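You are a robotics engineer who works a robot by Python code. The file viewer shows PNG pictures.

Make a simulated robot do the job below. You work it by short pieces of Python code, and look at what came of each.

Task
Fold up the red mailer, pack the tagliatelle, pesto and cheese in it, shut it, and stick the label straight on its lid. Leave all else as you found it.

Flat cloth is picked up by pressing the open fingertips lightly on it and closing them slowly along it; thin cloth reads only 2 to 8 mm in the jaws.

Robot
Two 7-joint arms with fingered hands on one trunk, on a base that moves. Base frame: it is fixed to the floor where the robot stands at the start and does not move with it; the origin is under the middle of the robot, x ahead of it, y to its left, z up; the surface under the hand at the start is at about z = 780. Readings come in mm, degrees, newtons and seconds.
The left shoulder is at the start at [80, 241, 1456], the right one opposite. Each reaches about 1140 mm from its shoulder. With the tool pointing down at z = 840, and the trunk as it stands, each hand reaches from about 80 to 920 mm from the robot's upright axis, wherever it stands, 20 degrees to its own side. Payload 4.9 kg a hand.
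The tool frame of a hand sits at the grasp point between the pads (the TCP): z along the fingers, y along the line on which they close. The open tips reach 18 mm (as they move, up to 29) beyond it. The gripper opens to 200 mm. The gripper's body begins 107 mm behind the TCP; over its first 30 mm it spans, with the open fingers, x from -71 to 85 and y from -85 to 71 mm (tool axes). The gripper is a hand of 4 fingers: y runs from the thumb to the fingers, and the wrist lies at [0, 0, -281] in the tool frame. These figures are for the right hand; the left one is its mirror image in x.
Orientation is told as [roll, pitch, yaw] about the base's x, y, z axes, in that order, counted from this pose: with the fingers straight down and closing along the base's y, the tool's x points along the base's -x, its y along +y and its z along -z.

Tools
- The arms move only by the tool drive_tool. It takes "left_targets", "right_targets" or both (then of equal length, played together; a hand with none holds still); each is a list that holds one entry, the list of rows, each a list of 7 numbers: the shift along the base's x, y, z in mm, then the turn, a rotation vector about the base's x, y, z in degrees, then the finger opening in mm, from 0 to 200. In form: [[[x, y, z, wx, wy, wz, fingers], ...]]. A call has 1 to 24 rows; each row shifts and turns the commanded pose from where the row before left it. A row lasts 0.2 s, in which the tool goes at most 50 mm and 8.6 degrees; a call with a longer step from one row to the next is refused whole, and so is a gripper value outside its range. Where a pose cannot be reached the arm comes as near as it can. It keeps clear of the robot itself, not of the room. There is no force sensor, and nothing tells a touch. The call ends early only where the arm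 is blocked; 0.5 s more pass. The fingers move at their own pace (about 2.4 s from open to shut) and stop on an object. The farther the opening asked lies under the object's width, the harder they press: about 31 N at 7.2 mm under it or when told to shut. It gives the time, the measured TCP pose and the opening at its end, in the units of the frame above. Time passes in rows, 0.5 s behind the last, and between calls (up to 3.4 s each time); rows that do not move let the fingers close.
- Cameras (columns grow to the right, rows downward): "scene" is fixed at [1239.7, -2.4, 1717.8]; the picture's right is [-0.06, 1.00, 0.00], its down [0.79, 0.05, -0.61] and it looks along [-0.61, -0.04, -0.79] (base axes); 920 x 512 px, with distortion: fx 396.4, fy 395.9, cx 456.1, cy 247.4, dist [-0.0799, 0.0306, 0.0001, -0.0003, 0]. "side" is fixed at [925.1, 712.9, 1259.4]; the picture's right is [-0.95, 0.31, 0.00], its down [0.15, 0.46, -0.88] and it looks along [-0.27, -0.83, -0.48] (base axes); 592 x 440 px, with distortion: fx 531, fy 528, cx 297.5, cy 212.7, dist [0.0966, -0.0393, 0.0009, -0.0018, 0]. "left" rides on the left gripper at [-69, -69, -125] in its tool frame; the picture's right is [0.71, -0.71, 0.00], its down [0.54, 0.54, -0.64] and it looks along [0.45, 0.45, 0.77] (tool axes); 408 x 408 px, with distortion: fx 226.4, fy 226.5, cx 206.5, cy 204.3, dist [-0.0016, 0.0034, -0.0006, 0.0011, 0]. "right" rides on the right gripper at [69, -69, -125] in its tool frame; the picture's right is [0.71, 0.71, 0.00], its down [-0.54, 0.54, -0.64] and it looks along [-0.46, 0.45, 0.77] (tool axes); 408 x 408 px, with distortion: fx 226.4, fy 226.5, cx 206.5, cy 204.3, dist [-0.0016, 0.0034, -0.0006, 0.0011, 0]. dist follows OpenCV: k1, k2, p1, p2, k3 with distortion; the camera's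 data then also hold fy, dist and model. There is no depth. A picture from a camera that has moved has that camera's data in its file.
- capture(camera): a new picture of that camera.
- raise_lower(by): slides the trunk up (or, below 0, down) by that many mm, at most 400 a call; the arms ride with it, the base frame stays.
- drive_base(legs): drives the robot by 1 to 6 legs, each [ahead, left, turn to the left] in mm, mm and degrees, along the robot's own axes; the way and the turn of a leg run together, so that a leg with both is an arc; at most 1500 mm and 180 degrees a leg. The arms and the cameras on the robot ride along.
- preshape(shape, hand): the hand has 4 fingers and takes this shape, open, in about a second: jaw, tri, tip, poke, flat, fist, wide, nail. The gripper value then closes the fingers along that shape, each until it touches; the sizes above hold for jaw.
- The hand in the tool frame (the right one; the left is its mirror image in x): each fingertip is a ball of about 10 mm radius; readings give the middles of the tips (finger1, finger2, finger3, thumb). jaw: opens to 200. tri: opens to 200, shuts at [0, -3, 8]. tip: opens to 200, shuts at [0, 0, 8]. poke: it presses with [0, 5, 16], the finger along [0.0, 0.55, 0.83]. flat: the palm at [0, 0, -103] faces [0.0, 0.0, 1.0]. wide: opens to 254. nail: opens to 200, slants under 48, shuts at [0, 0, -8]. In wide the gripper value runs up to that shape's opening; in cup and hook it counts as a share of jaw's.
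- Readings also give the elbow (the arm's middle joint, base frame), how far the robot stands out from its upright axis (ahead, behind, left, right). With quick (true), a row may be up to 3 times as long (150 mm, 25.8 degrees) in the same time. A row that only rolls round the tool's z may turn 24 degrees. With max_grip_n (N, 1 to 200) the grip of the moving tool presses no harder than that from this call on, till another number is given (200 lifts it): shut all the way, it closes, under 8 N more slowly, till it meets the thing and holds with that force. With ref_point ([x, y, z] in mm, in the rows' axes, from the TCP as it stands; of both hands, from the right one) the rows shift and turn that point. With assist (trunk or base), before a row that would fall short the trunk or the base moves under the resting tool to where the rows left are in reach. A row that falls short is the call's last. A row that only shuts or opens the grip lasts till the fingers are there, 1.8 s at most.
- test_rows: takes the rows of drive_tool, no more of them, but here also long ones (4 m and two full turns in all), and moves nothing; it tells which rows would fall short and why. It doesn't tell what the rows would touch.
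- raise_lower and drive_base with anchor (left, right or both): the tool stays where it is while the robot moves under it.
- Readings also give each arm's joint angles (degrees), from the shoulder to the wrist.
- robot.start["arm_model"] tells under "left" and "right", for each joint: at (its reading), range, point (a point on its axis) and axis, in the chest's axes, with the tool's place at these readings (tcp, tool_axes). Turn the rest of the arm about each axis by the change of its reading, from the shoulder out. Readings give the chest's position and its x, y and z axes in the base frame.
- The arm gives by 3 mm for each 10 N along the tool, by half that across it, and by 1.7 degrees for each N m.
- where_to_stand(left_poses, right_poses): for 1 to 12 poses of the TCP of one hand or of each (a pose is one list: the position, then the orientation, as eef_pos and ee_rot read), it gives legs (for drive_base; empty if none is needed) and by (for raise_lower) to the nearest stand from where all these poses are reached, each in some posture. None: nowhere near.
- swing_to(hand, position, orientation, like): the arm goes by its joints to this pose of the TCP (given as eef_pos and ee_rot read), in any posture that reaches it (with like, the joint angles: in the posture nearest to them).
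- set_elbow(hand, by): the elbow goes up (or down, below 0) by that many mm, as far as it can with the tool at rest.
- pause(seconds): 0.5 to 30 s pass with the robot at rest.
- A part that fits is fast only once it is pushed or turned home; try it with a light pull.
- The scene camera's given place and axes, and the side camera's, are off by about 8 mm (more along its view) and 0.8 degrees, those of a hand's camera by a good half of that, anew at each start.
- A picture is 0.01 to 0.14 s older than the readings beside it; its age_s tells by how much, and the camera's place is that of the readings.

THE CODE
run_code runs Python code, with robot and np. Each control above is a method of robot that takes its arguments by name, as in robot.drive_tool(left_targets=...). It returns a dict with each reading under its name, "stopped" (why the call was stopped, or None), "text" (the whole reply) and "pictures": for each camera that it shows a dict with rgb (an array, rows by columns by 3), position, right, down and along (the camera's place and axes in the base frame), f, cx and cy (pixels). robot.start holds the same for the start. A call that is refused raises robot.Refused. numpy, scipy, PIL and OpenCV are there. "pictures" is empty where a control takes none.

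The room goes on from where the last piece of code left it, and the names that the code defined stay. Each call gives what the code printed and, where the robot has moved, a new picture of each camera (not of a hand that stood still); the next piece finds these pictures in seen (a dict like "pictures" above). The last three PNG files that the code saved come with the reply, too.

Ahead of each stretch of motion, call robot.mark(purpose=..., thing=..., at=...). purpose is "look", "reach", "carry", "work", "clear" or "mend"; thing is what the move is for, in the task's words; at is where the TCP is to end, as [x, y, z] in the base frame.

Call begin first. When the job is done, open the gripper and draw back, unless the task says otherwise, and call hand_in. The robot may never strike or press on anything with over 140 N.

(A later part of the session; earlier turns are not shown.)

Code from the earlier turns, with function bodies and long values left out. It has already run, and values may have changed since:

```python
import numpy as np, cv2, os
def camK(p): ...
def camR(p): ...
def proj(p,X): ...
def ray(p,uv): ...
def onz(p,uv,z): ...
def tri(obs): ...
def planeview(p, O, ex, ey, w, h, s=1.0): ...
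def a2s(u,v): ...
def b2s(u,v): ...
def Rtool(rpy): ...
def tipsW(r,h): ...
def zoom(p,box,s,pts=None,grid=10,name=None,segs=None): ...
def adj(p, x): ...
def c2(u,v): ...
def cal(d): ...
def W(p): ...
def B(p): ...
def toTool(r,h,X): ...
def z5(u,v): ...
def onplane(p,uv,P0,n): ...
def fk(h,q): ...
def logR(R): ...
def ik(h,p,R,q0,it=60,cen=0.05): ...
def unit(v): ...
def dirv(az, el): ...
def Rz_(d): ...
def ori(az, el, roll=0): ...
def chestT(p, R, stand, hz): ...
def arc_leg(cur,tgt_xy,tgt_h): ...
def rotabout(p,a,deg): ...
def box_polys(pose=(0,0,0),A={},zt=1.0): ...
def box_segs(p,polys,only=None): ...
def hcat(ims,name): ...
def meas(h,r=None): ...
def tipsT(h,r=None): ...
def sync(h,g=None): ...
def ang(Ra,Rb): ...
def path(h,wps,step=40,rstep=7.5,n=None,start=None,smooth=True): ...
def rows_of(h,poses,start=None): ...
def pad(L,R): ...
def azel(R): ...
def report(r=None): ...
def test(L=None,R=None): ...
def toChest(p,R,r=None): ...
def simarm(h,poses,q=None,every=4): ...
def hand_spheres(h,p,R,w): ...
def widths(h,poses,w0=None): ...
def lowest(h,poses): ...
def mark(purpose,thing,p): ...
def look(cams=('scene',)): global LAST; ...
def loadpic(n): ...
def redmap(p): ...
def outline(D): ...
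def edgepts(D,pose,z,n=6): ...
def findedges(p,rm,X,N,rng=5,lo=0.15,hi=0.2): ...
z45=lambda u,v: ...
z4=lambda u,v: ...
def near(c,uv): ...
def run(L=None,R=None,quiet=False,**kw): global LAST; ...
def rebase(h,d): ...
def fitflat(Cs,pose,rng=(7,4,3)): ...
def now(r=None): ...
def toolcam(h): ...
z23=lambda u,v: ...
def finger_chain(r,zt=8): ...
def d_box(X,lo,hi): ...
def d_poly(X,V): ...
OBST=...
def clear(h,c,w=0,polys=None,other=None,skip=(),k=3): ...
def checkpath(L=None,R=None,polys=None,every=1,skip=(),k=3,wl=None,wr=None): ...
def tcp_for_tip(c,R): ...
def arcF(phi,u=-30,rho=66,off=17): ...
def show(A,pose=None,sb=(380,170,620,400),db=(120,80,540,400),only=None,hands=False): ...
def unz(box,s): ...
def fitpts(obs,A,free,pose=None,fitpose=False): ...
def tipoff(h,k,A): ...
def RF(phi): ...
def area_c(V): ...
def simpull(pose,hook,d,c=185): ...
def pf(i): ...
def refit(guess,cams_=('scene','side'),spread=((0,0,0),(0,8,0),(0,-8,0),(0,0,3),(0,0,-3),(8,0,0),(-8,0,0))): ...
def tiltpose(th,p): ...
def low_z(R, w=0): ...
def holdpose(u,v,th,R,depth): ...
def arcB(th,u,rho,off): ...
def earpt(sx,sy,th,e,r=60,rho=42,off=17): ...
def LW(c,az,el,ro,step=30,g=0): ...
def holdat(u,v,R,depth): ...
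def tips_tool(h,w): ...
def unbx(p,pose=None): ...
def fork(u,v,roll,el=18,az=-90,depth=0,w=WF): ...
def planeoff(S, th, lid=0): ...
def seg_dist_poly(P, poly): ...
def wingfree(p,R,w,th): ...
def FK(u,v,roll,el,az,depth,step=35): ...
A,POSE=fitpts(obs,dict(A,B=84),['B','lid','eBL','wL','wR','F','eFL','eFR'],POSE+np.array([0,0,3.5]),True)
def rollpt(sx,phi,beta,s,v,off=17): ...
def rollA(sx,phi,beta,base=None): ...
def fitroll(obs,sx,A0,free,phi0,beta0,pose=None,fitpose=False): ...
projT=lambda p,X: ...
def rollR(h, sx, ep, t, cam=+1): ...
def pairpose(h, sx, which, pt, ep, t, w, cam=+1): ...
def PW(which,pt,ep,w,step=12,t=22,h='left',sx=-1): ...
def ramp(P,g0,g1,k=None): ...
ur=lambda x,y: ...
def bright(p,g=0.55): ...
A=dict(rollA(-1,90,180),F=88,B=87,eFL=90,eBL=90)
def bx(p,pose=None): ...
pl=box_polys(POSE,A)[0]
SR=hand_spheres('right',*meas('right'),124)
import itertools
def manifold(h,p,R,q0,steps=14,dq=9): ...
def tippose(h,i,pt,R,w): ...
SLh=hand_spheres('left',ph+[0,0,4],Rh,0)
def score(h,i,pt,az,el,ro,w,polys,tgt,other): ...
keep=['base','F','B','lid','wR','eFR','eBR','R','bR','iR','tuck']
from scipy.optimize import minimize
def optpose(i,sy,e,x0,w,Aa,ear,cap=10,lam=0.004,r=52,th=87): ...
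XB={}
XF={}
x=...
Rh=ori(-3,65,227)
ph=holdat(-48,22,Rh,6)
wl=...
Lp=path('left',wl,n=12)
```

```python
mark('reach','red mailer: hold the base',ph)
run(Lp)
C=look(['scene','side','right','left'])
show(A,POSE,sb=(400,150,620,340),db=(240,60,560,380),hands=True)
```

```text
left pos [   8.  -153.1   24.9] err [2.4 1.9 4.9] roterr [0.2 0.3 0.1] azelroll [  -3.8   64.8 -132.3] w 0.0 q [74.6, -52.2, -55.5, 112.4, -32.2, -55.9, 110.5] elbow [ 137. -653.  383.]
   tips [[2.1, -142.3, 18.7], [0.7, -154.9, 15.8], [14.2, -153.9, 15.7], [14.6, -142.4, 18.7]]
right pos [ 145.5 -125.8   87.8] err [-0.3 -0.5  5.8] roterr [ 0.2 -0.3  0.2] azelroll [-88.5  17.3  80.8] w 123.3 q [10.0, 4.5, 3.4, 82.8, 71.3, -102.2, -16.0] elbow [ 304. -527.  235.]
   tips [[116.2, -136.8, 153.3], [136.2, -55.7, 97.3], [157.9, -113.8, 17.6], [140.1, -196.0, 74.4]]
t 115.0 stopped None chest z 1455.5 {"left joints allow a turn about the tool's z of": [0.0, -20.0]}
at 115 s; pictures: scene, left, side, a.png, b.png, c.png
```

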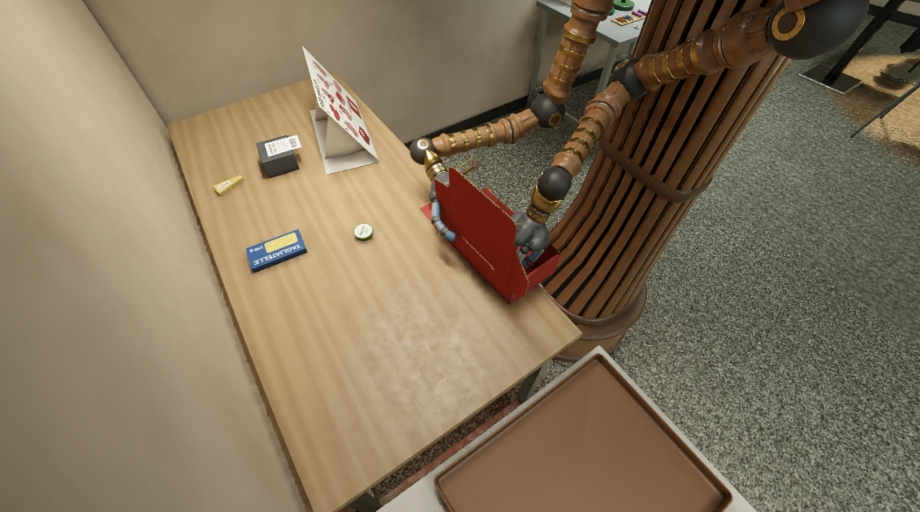

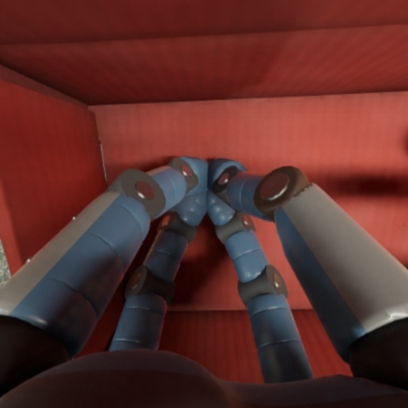

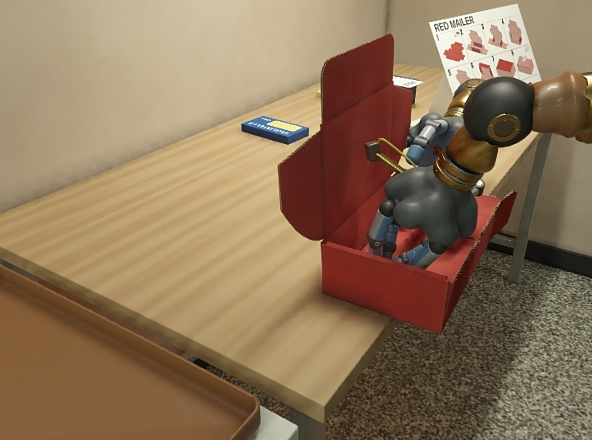

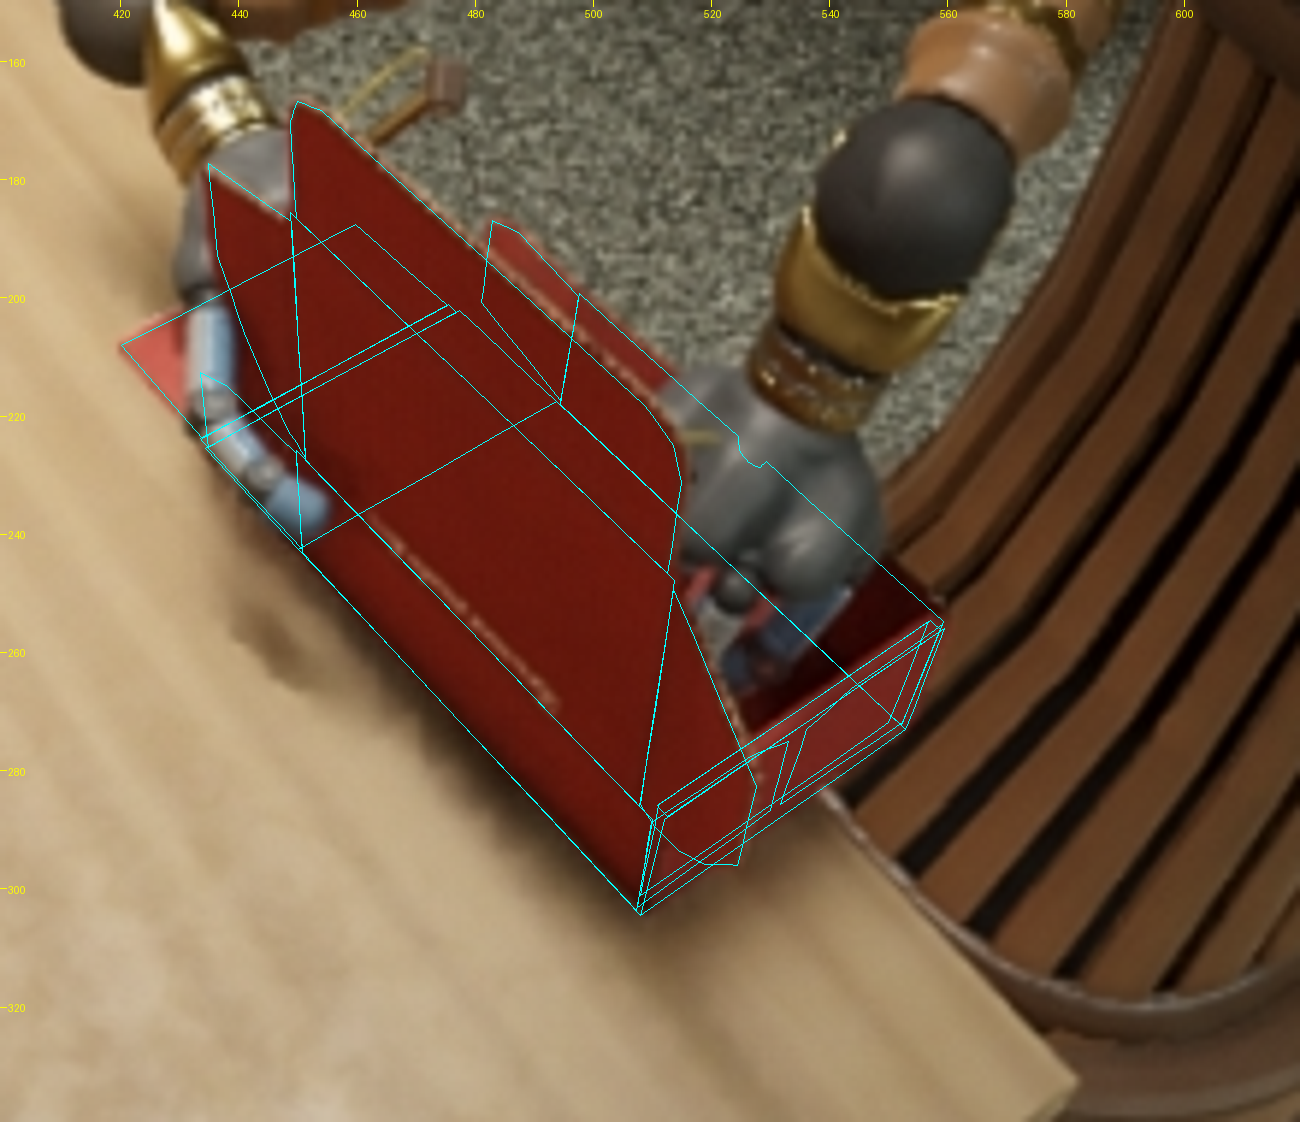

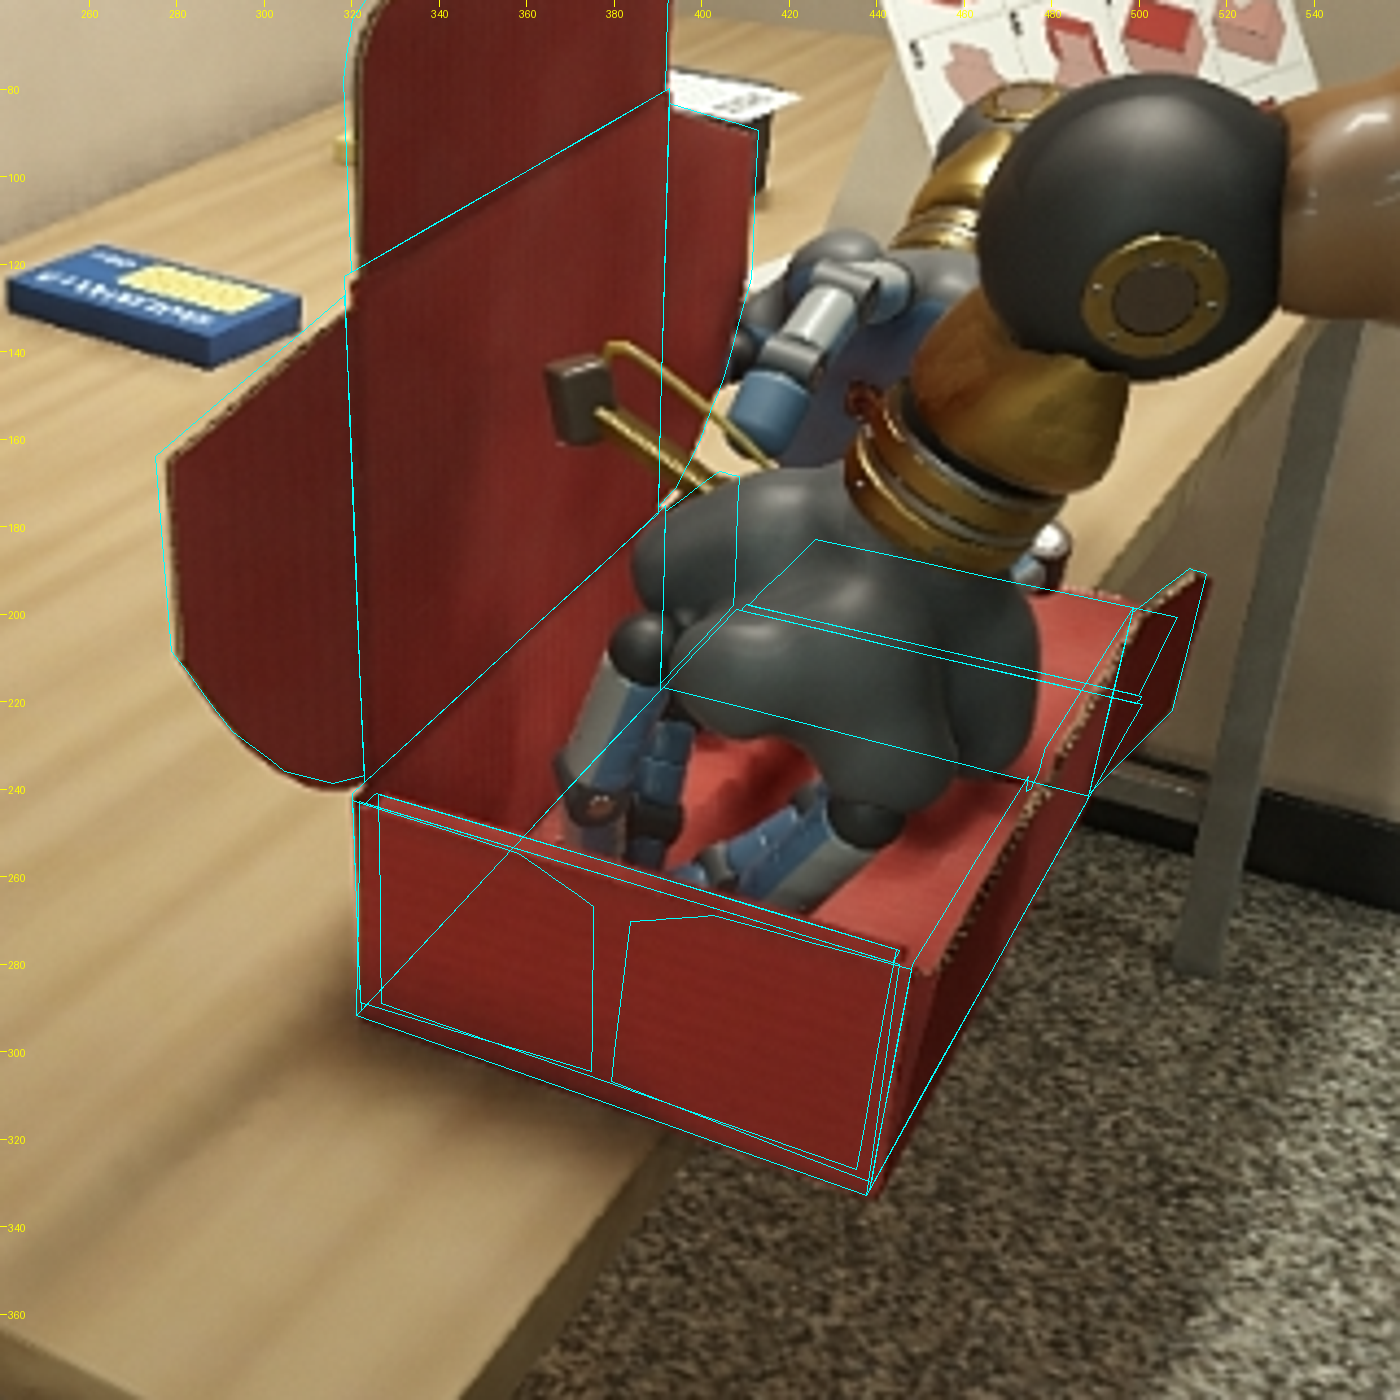

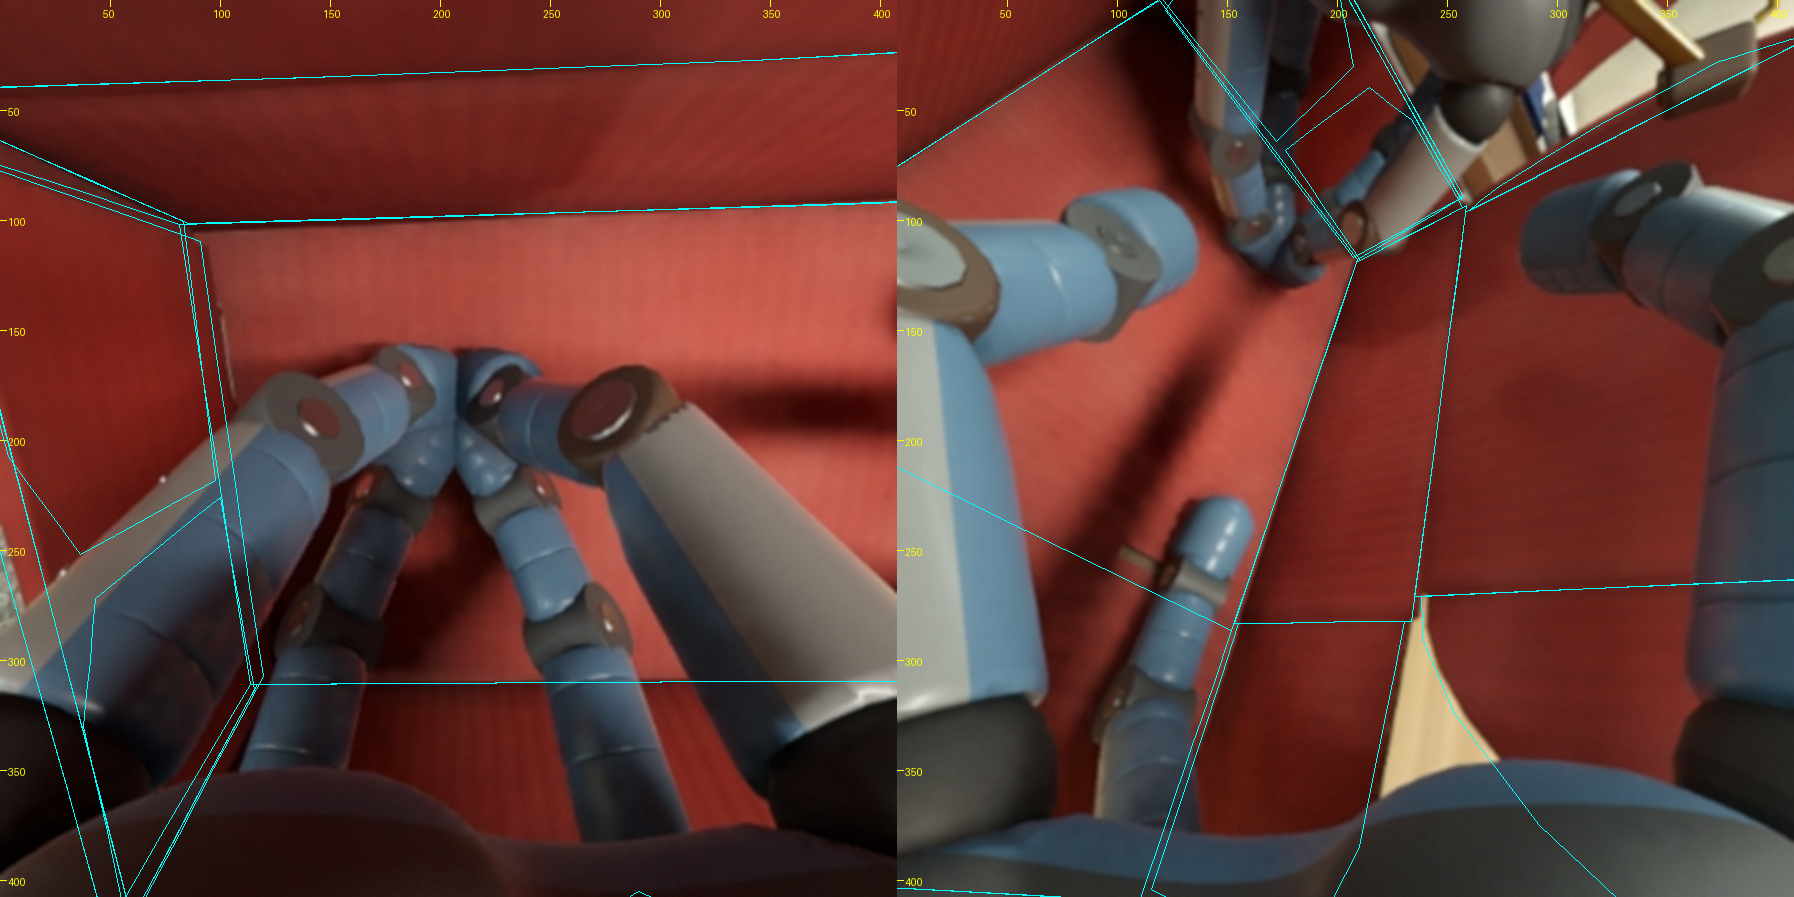

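```python
SLh=hand_spheres('left',*meas('left'),0)
def TP(i,pt,az,el,ro,w,step=22,h='right'):
    R=ori(az-POSE[2],el,ro); return (tippose(h,i,pt,R,w),R,w,step)
def chk(h,P,polysf,w0,other=None,k=3,skip=()):
    w=w0
    for j,c in enumerate(P):
        w+=np.clip(c[2]-w,-6,14); print(j,c[0].round().astype(int).tolist(),round(w),clear(h,c,w,polysf(j,c) if callable(polysf) else polysf,other,skip,k))
def t_rows(L=None,R=None):
    L,R=pad(L,R); a={}; n=len(L or R); k=int(np.ceil(n/24))
    for h,X in(('left',L),('right',R)):
        if X: a[h+'_targets']=[rows_of(h,X[::-1][::k][::-1])]
    print(n,'rows:',robot.test_rows(**a)['text'].split('\n')[0])
w1=[TP(1,bx([92,113,103]),-87,18,84,124,12),TP(1,bx([140,112,88]),-87,25,95,90,26),TP(1,bx([180,109,63]),-87,32,103,90,24)]
Rp1=path('right',w1); chk('right',Rp1,pl,124,SLh)
eb=[(0,-87,32,103,60),(25,-87,32,103,60),(50,-87,32,104,60),(75,-87,31,106,60),(100,-85,31,108,60),(120,-81,30,109,60),(138,-74,29,110,60),(156,-64,27,108,59),(171,-57,28,105,57)]
w2=[TP(1,earpt(1,1,87,e,52,rho,12),az,el,ro,90,18) for e,az,el,ro,rho in eb]
Rall=path('right',w1+w2); print(len(Rall)); simarm('right',Rall); t_rows(R=Rall)
for (e,*_),c in zip(eb,w2): print(e,clear('right',c,90,box_polys(POSE,dict(A,eBR=e))[0],SLh,k=5))
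```

```text
0 [148, -126, 96] 124 [('wR', -3), ('R', 9), ('base', 9)]
1 [159, -122, 98] 118 [('wR', 1), ('lid', 11), ('R', 14)]
2 [186, -110, 96] 112 [('R', 17), ('wR', 18), ('table', 19)]
3 [209, -108, 91] 106 [('wR', 10), ('lid', 15), ('eBR', 17)]
4 [229, -108, 78] 100 [('wR', 2), ('iR', 10), ('bR', 11)]
16
  right 3 [ 70.  19. -70.  84.  80. -92.   7.] 0 0 elbow [ 424. -523.  257.]
  right 7 [  87.   34. -103.   92.   92.  -76.   16.] 0 0 elbow [ 529. -563.  300.]
  right 11 [  86.   43. -119.  100.   99.  -54.   27.] 0 0 elbow [ 580. -563.  337.]
  right 15 [  86.   44. -132.  107.   74.  -20.   59.] 0 0 elbow [ 580. -565.  337.]
16 rows: every row is in reach
0 [('eBR', 1), ('wR', 10), ('iR', 11), ('bR', 11), ('R', 13)]
25 [('eBR', 1), ('iR', 12), ('bR', 12), ('R', 14), ('table', 14)]
50 [('eBR', 1), ('R', 14), ('bR', 14), ('iR', 16), ('table', 16)]
75 [('eBR', 1), ('F', 14), ('eFR', 14), ('R', 16), ('table', 18)]
100 [('eBR', 1), ('F', 10), ('eFR', 15), ('R', 19), ('table', 21)]
120 [('eBR', 0), ('F', 15), ('R', 19), ('base', 21), ('table', 22)]
138 [('eBR', 0), ('base', 19), ('table', 21), ('R', 22), ('F', 22)]
156 [('eBR', 0), ('eFR', 11), ('hand', 11), ('base', 14), ('table', 16)]
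171 [('eBR', 0), ('hand', 3), ('F', 5), ('eFR', 6), ('B', 7)]
at 115 s; pictures: scene, side
```

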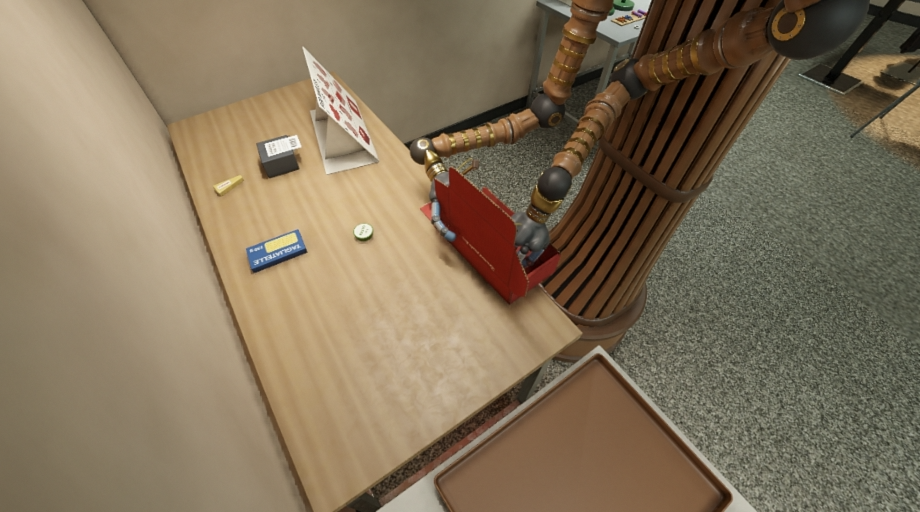

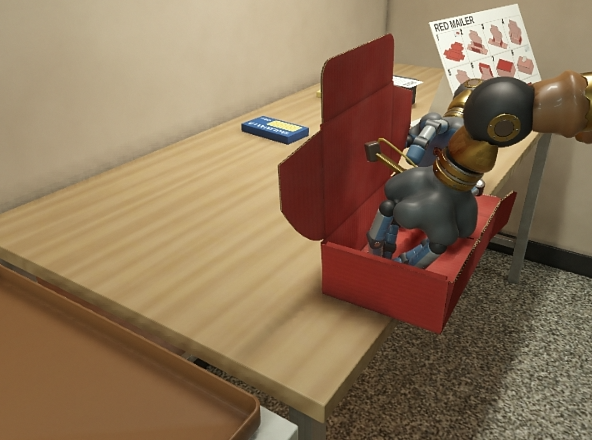

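```python
for w in (90,76,62):
    x=np.array([-63,27,108,58.])
    for e in (156,170):
        print(w,end=' '); x=optpose(1,1,e,x,w,A,'eBR',cap=12,lam=0.002,r=50)
```

```text
90 156 [-57.  31. 103.  59.] (np.float64(9.186645321194963), 'eBR')
90 170 [-55.  30. 100.  62.] (np.float64(6.251689443179295), 'eBR')
76 156 [-59.  25. 120.  53.] (np.float64(9.869954224460976), 'eBR')
76 170 [-57.  17. 129.  51.] (np.float64(7.701834332750874), 'eBR')
62 156 [-54.  24. 131.  60.] (np.float64(11.788243861847366), 'eBR')
62 170 [-51.  20. 124.  62.] (np.float64(8.373065947696546), 'lid')
at 115 s; pictures: none, as the robot has not moved
```

```python
w1=[TP(1,bx([100,113,101]),-87,18,84,124,12),TP(1,bx([142,113,86]),-87,25,95,106,22),TP(1,bx([181,110,63]),-87,32,104,90,18)]
Rp1=[(p,R,90) for p,R,g in path('right',w1,n=7)]; chk('right',Rp1,pl,124,SLh)
eb=[(0,-87,32,104,60,90),(25,-87,31,106,60,90),(50,-86,30,109,59,86),(75,-84,28,113,58,80),(100,-80,26,117,57,75),(120,-74,25,120,56,70),(138,-66,24,123,56,70),(156,-58,22,125,56,70),(170,-54,21,125,56,70)]
w2=[TP(1,earpt(1,1,87,e,51,rho,12),az,el,ro,w,15) for e,az,el,ro,rho,w in eb]
for (e,*_),c in zip(eb,w2): print(e,clear('right',c,c[2],box_polys(POSE,dict(A,eBR=e))[0],SLh,k=5))
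Rp2=path('right',w2,start=Rp1[-1]); print(len(Rp2),[c[2] for c in Rp2]); t_rows(R=Rp1+Rp2)
```

```text
0 [150, -126, 92] 118 [('wR', -1), ('R', 6), ('base', 7)]
1 [158, -126, 96] 112 [('wR', 4), ('lid', 4), ('B', 12)]
2 [173, -122, 96] 106 [('lid', 5), ('wR', 5), ('B', 8)]
3 [191, -116, 95] 100 [('wR', 8), ('eBR', 9), ('B', 9)]
4 [206, -112, 92] 94 [('eBR', 7), ('wR', 14), ('B', 19)]
5 [218, -109, 86] 90 [('wR', 7), ('eBR', 8), ('lid', 18)]
6 [230, -107, 79] 90 [('wR', -1), ('eBR', 9), ('iR', 15)]
0 [('eBR', 1), ('wR', 8), ('bR', 12), ('iR', 12), ('R', 13)]
25 [('eBR', 1), ('bR', 15), ('iR', 15), ('R', 15), ('table', 17)]
50 [('eBR', 0), ('R', 18), ('bR', 19), ('table', 20), ('iR', 21)]
75 [('eBR', 0), ('R', 22), ('table', 24), ('F', 27), ('bR', 27)]
100 [('eBR', 0), ('R', 25), ('table', 27), ('base', 29), ('F', 30)]
120 [('eBR', 0), ('eFR', 24), ('base', 27), ('R', 28), ('table', 29)]
138 [('eBR', 0), ('eFR', 16), ('F', 20), ('hand', 27), ('B', 28)]
156 [('eBR', 0), ('eFR', 9), ('hand', 10), ('F', 15), ('B', 20)]
170 [('eBR', 1), ('hand', 4), ('lid', 8), ('B', 9), ('eFR', 10)]
12 [90, 90, 86, 80, 75, 75, 70, 70, 70, 70, 70, 70]
19 rows: every row is in reach
at 115 s; pictures: scene, side
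```

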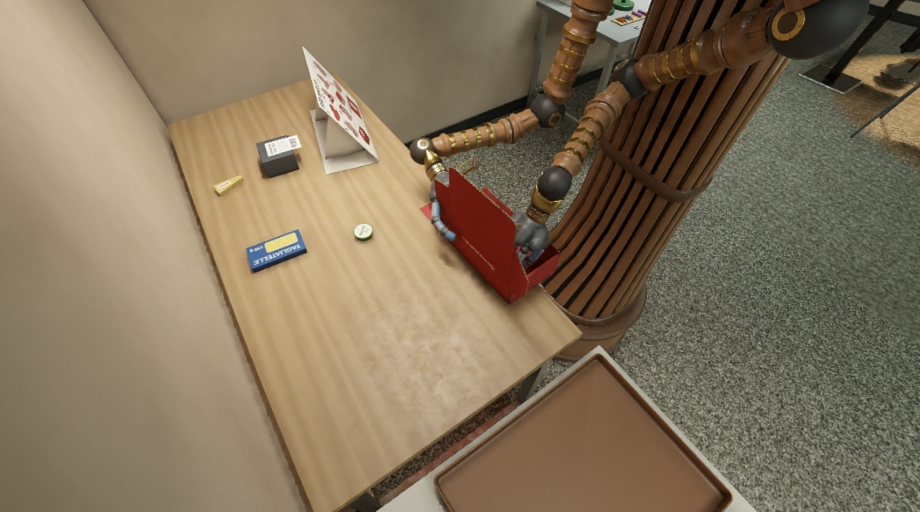

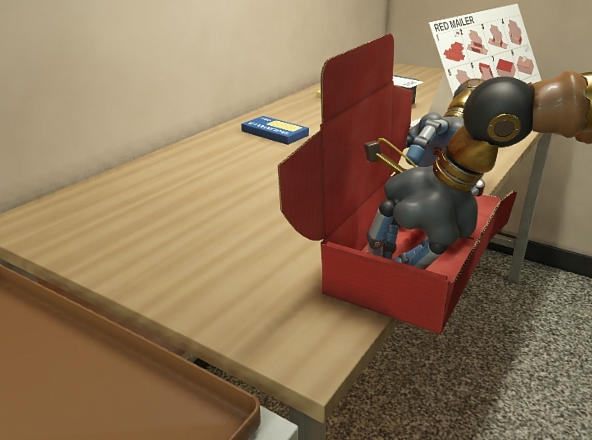

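```python
w1[2]=TP(1,bx([181,106,62]),-87,32,102,90,18)
Rp1=[(p,R,90) for p,R,g in path('right',w1,n=7)]
Rp2=path('right',w2[:5],start=Rp1[-1],n=7)
mark('work','red mailer: back right ear',w2[-1][0])
run(None,Rp1+Rp2)
C=look(['scene','side','right','left'])
A['eBR']=100
show(A,POSE,sb=(380,130,600,320),db=(300,60,560,300),hands=True)
```

```text
left pos [   8.  -152.8   24.9] err [2.4 2.2 4.9] roterr [0.  0.4 0.2] azelroll [  -3.9   65.  -132.1] w 0.0 q [74.6, -52.2, -55.5, 112.6, -32.1, -56.1, 110.4] elbow [ 137. -653.  383.]
   tips [[2.1, -142.0, 18.6], [0.8, -154.5, 15.8], [13.1, -153.7, 15.2], [14.6, -142.0, 18.7]]
right pos [ 177.2 -171.8   83.4] err [ 0.4 -1.3 -0.1] roterr [-0.2  0.1 -0.1] azelroll [-82.6  25.9 117.2] w 75.9 q [12.5, -4.4, 4.6, 97.4, 64.4, -101.5, 24.9] elbow [ 292. -597.  225.]
   tips [[155.1, -147.3, 117.4], [185.1, -124.0, 56.2], [186.0, -193.8, 42.3], [156.2, -211.4, 98.5]]
t 118.3 stopped None chest z 1455.9 {"right joints allow a turn about the tool's z of": [140.0, -190.0]}
at 118 s; pictures: scene, right, side, a.png, b.png, c.png
```

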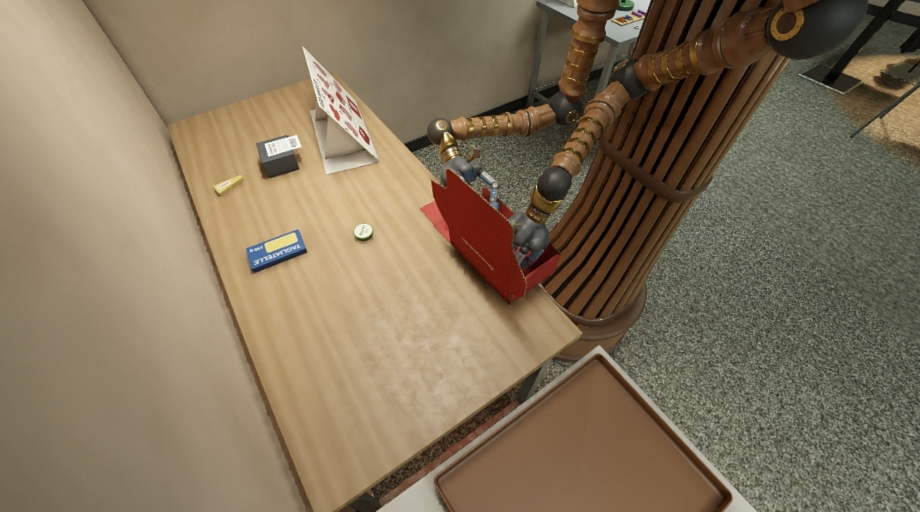

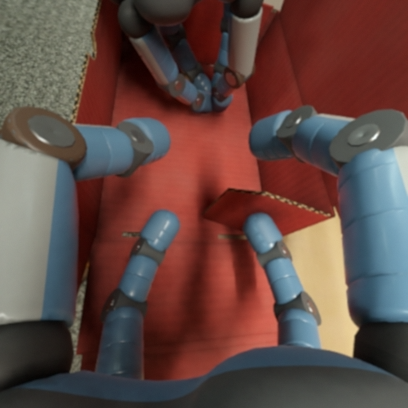

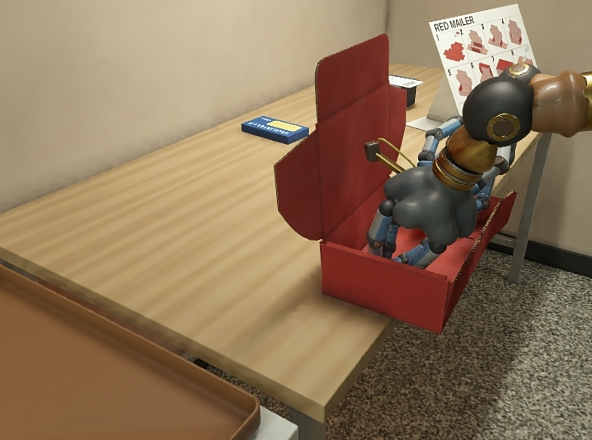

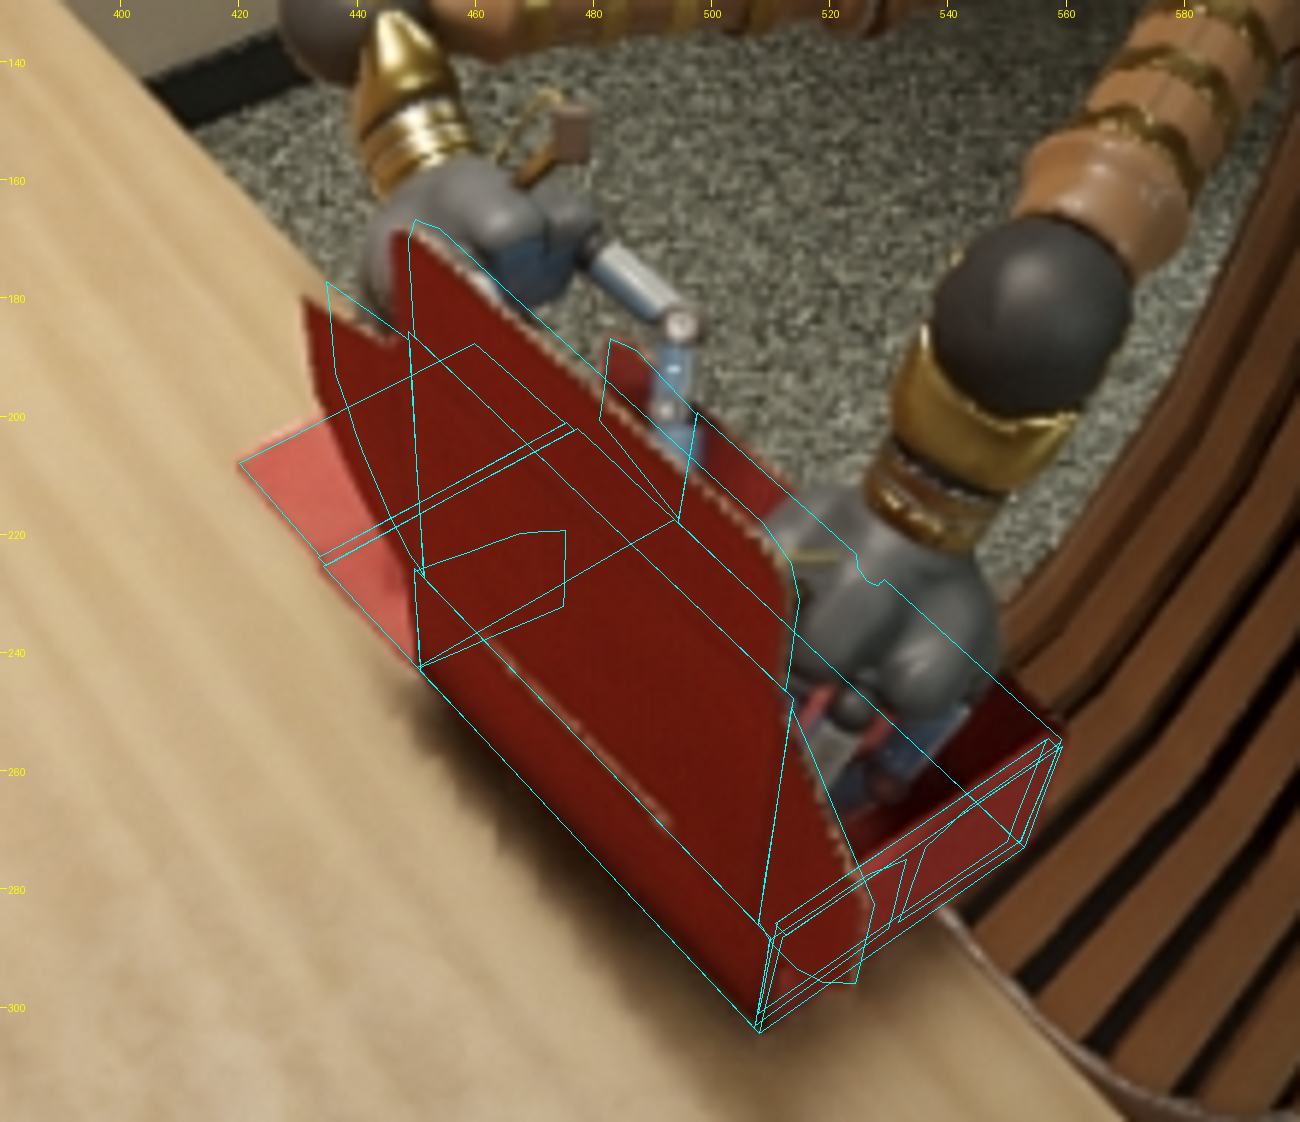

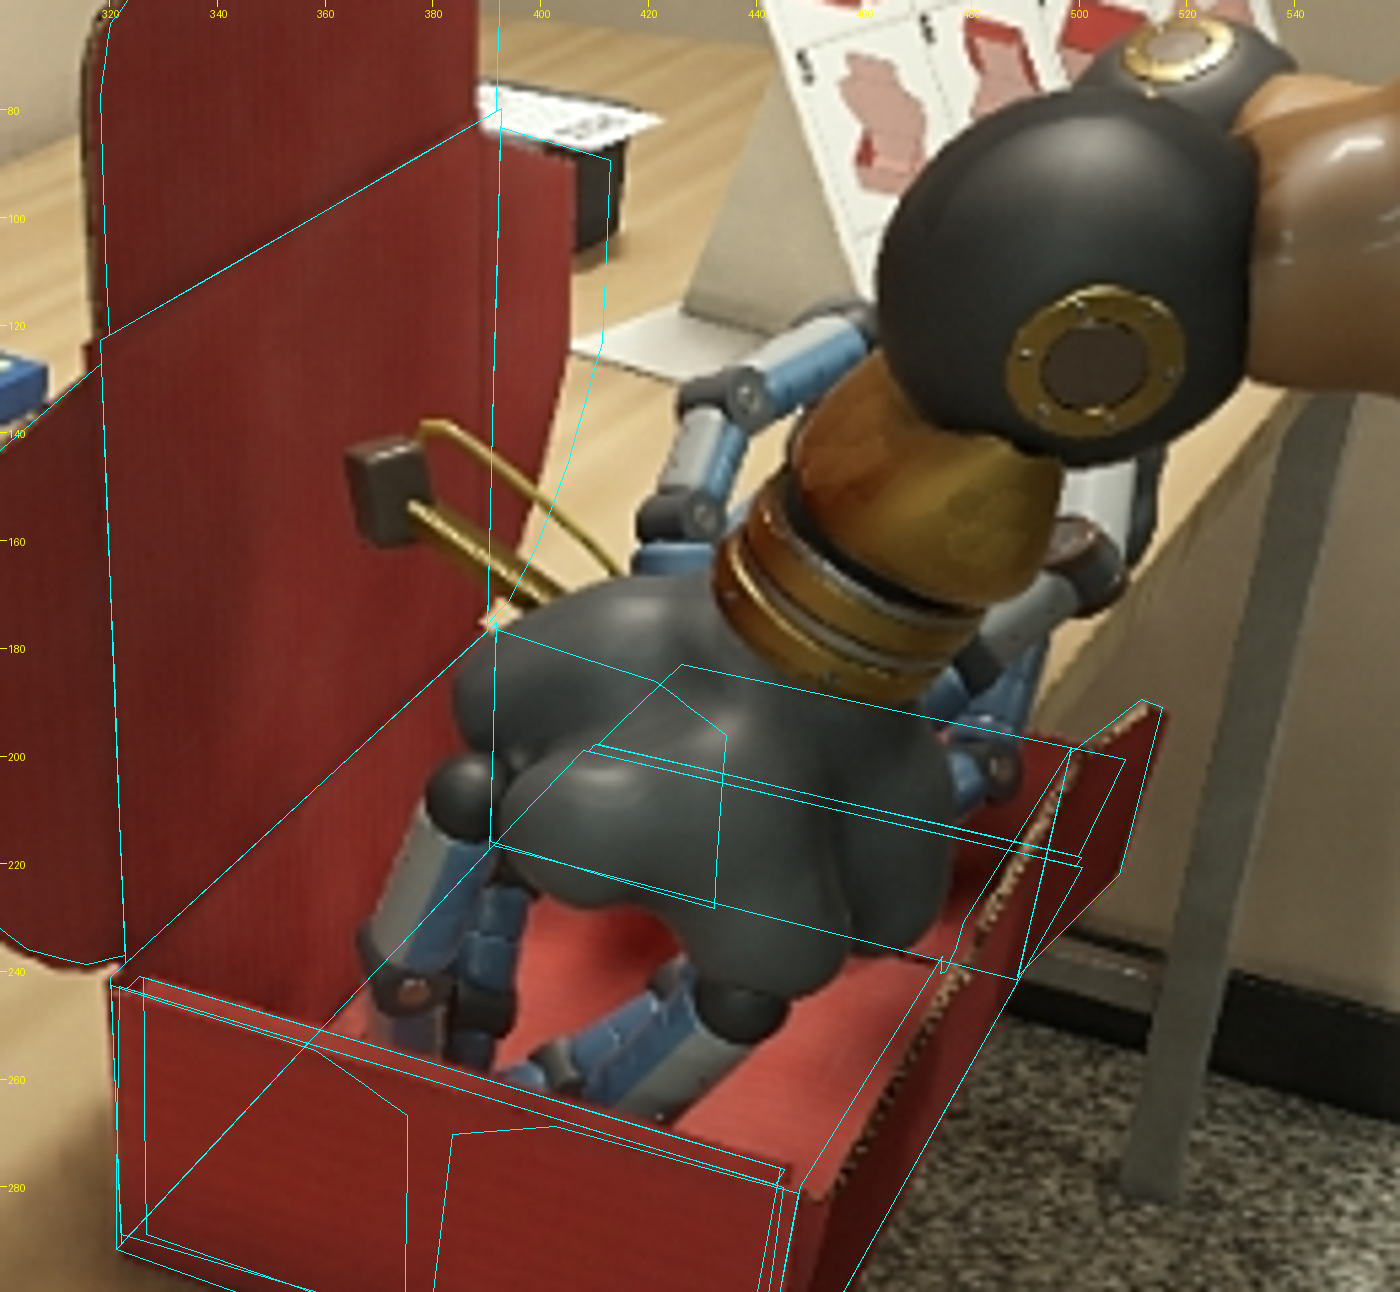

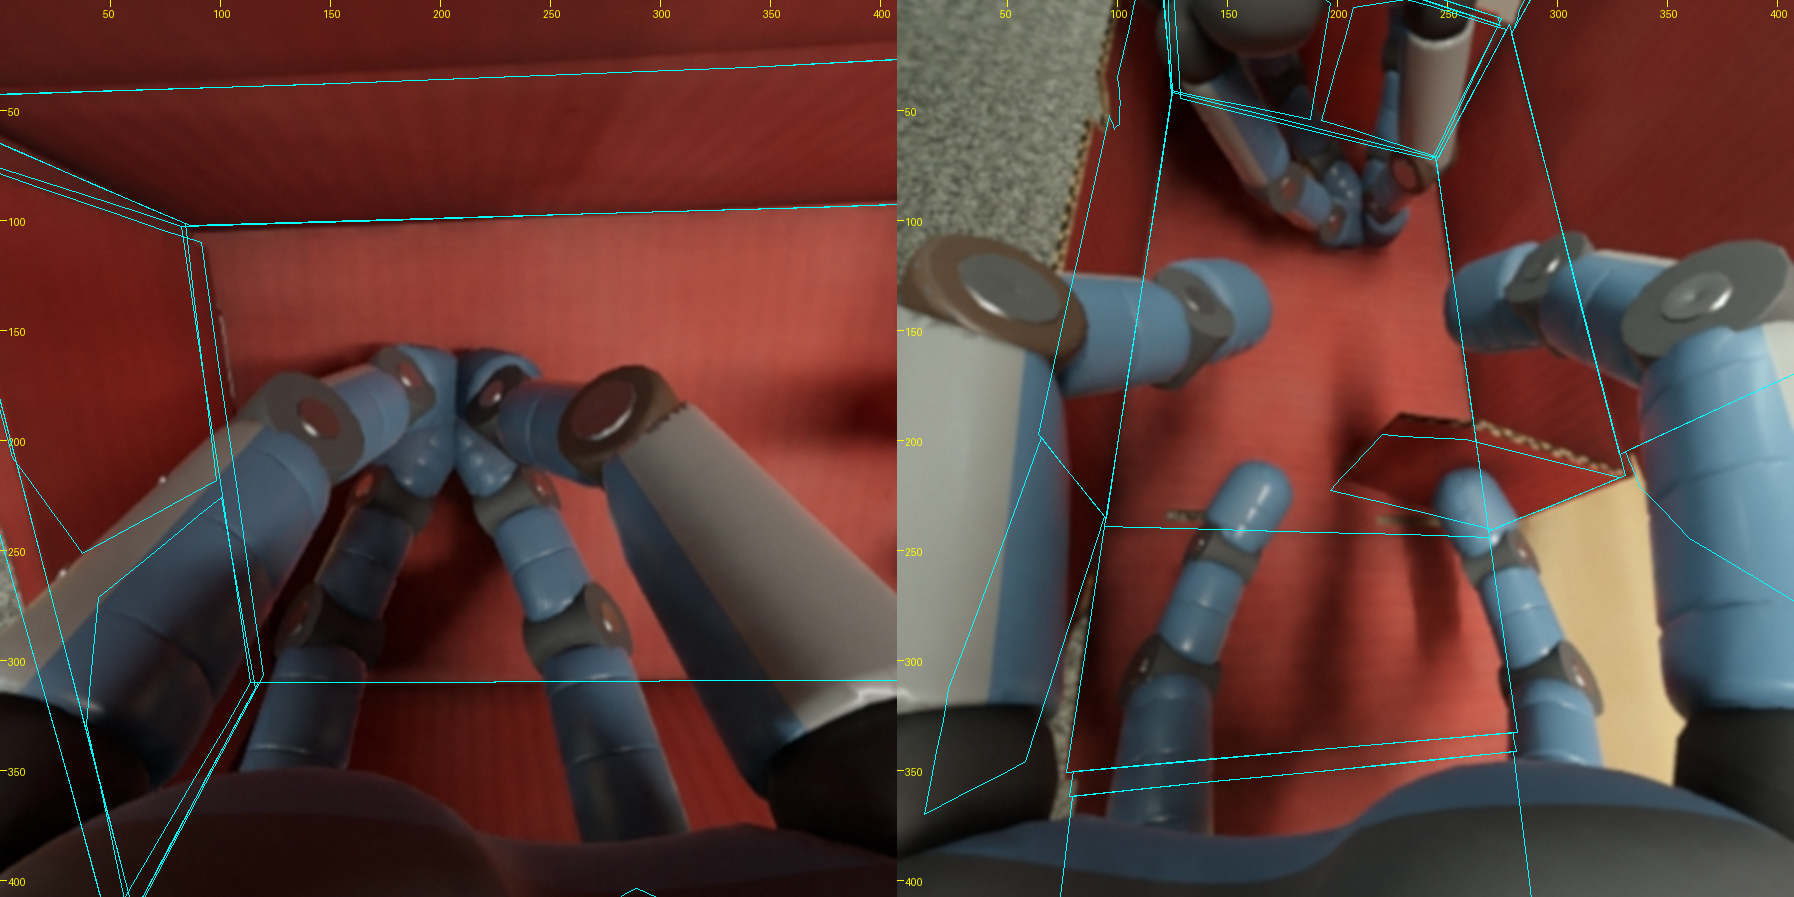

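```python
A['lid']=-3
eb2=[(120,-74,25,120,56,70),(138,-66,24,123,56,70),(155,-59,22,125,56,70),(167,-56,21,125,56,70)]
w3=[TP(1,earpt(1,1,87,e,51,rho,13),az,el,ro,w,13) for e,az,el,ro,rho,w in eb2]
Rp=path('right',w3); print(len(Rp))
print(clear('right',w3[-1],70,box_polys(POSE,dict(A,eBR=167))[0],SLh,k=5))
run(None,Rp)
C=look(['scene','side','right','left'])
A['eBR']=167
pl=box_polys(POSE,A)[0]
zoom(C['right'],(100,50,408,358),4,segs=box_segs(C['right'],pl,['eBR','B','base']),grid=20,name='a.png')
```

```text
6
[('eBR', 2), ('hand', 6), ('eFR', 10), ('F', 12), ('B', 13)]
left pos [   7.9 -152.7   24.9] err [2.3 2.3 4.9] roterr [0.  0.4 0.2] azelroll [  -3.9   65.  -132.1] w 0.0 q [74.6, -52.2, -55.5, 112.5, -32.1, -56.0, 110.4] elbow [ 137. -653.  383.]
   tips [[2.0, -141.9, 18.6], [0.7, -154.5, 15.8], [13.0, -153.7, 15.2], [14.5, -142.0, 18.7]]
right pos [ 109.8 -133.9   85.9] err [-3.1 -0.3  0.7] roterr [-0.3  0.3  0.2] azelroll [-58.9  20.9 125.4] w 71.3 q [12.1, -15.1, -4.3, 104.3, 66.8, -69.7, 42.5] elbow [ 263. -679.  231.]
   tips [[105.4, -100.0, 117.2], [129.6, -104.4, 59.6], [101.7, -158.8, 49.1], [76.7, -157.0, 107.4]]
t 120.9 stopped None chest z 1455.9 {"right joints allow a turn about the tool's z of": [20.0, -210.0]}
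at 121 s; pictures: scene, right, side, a.png
```

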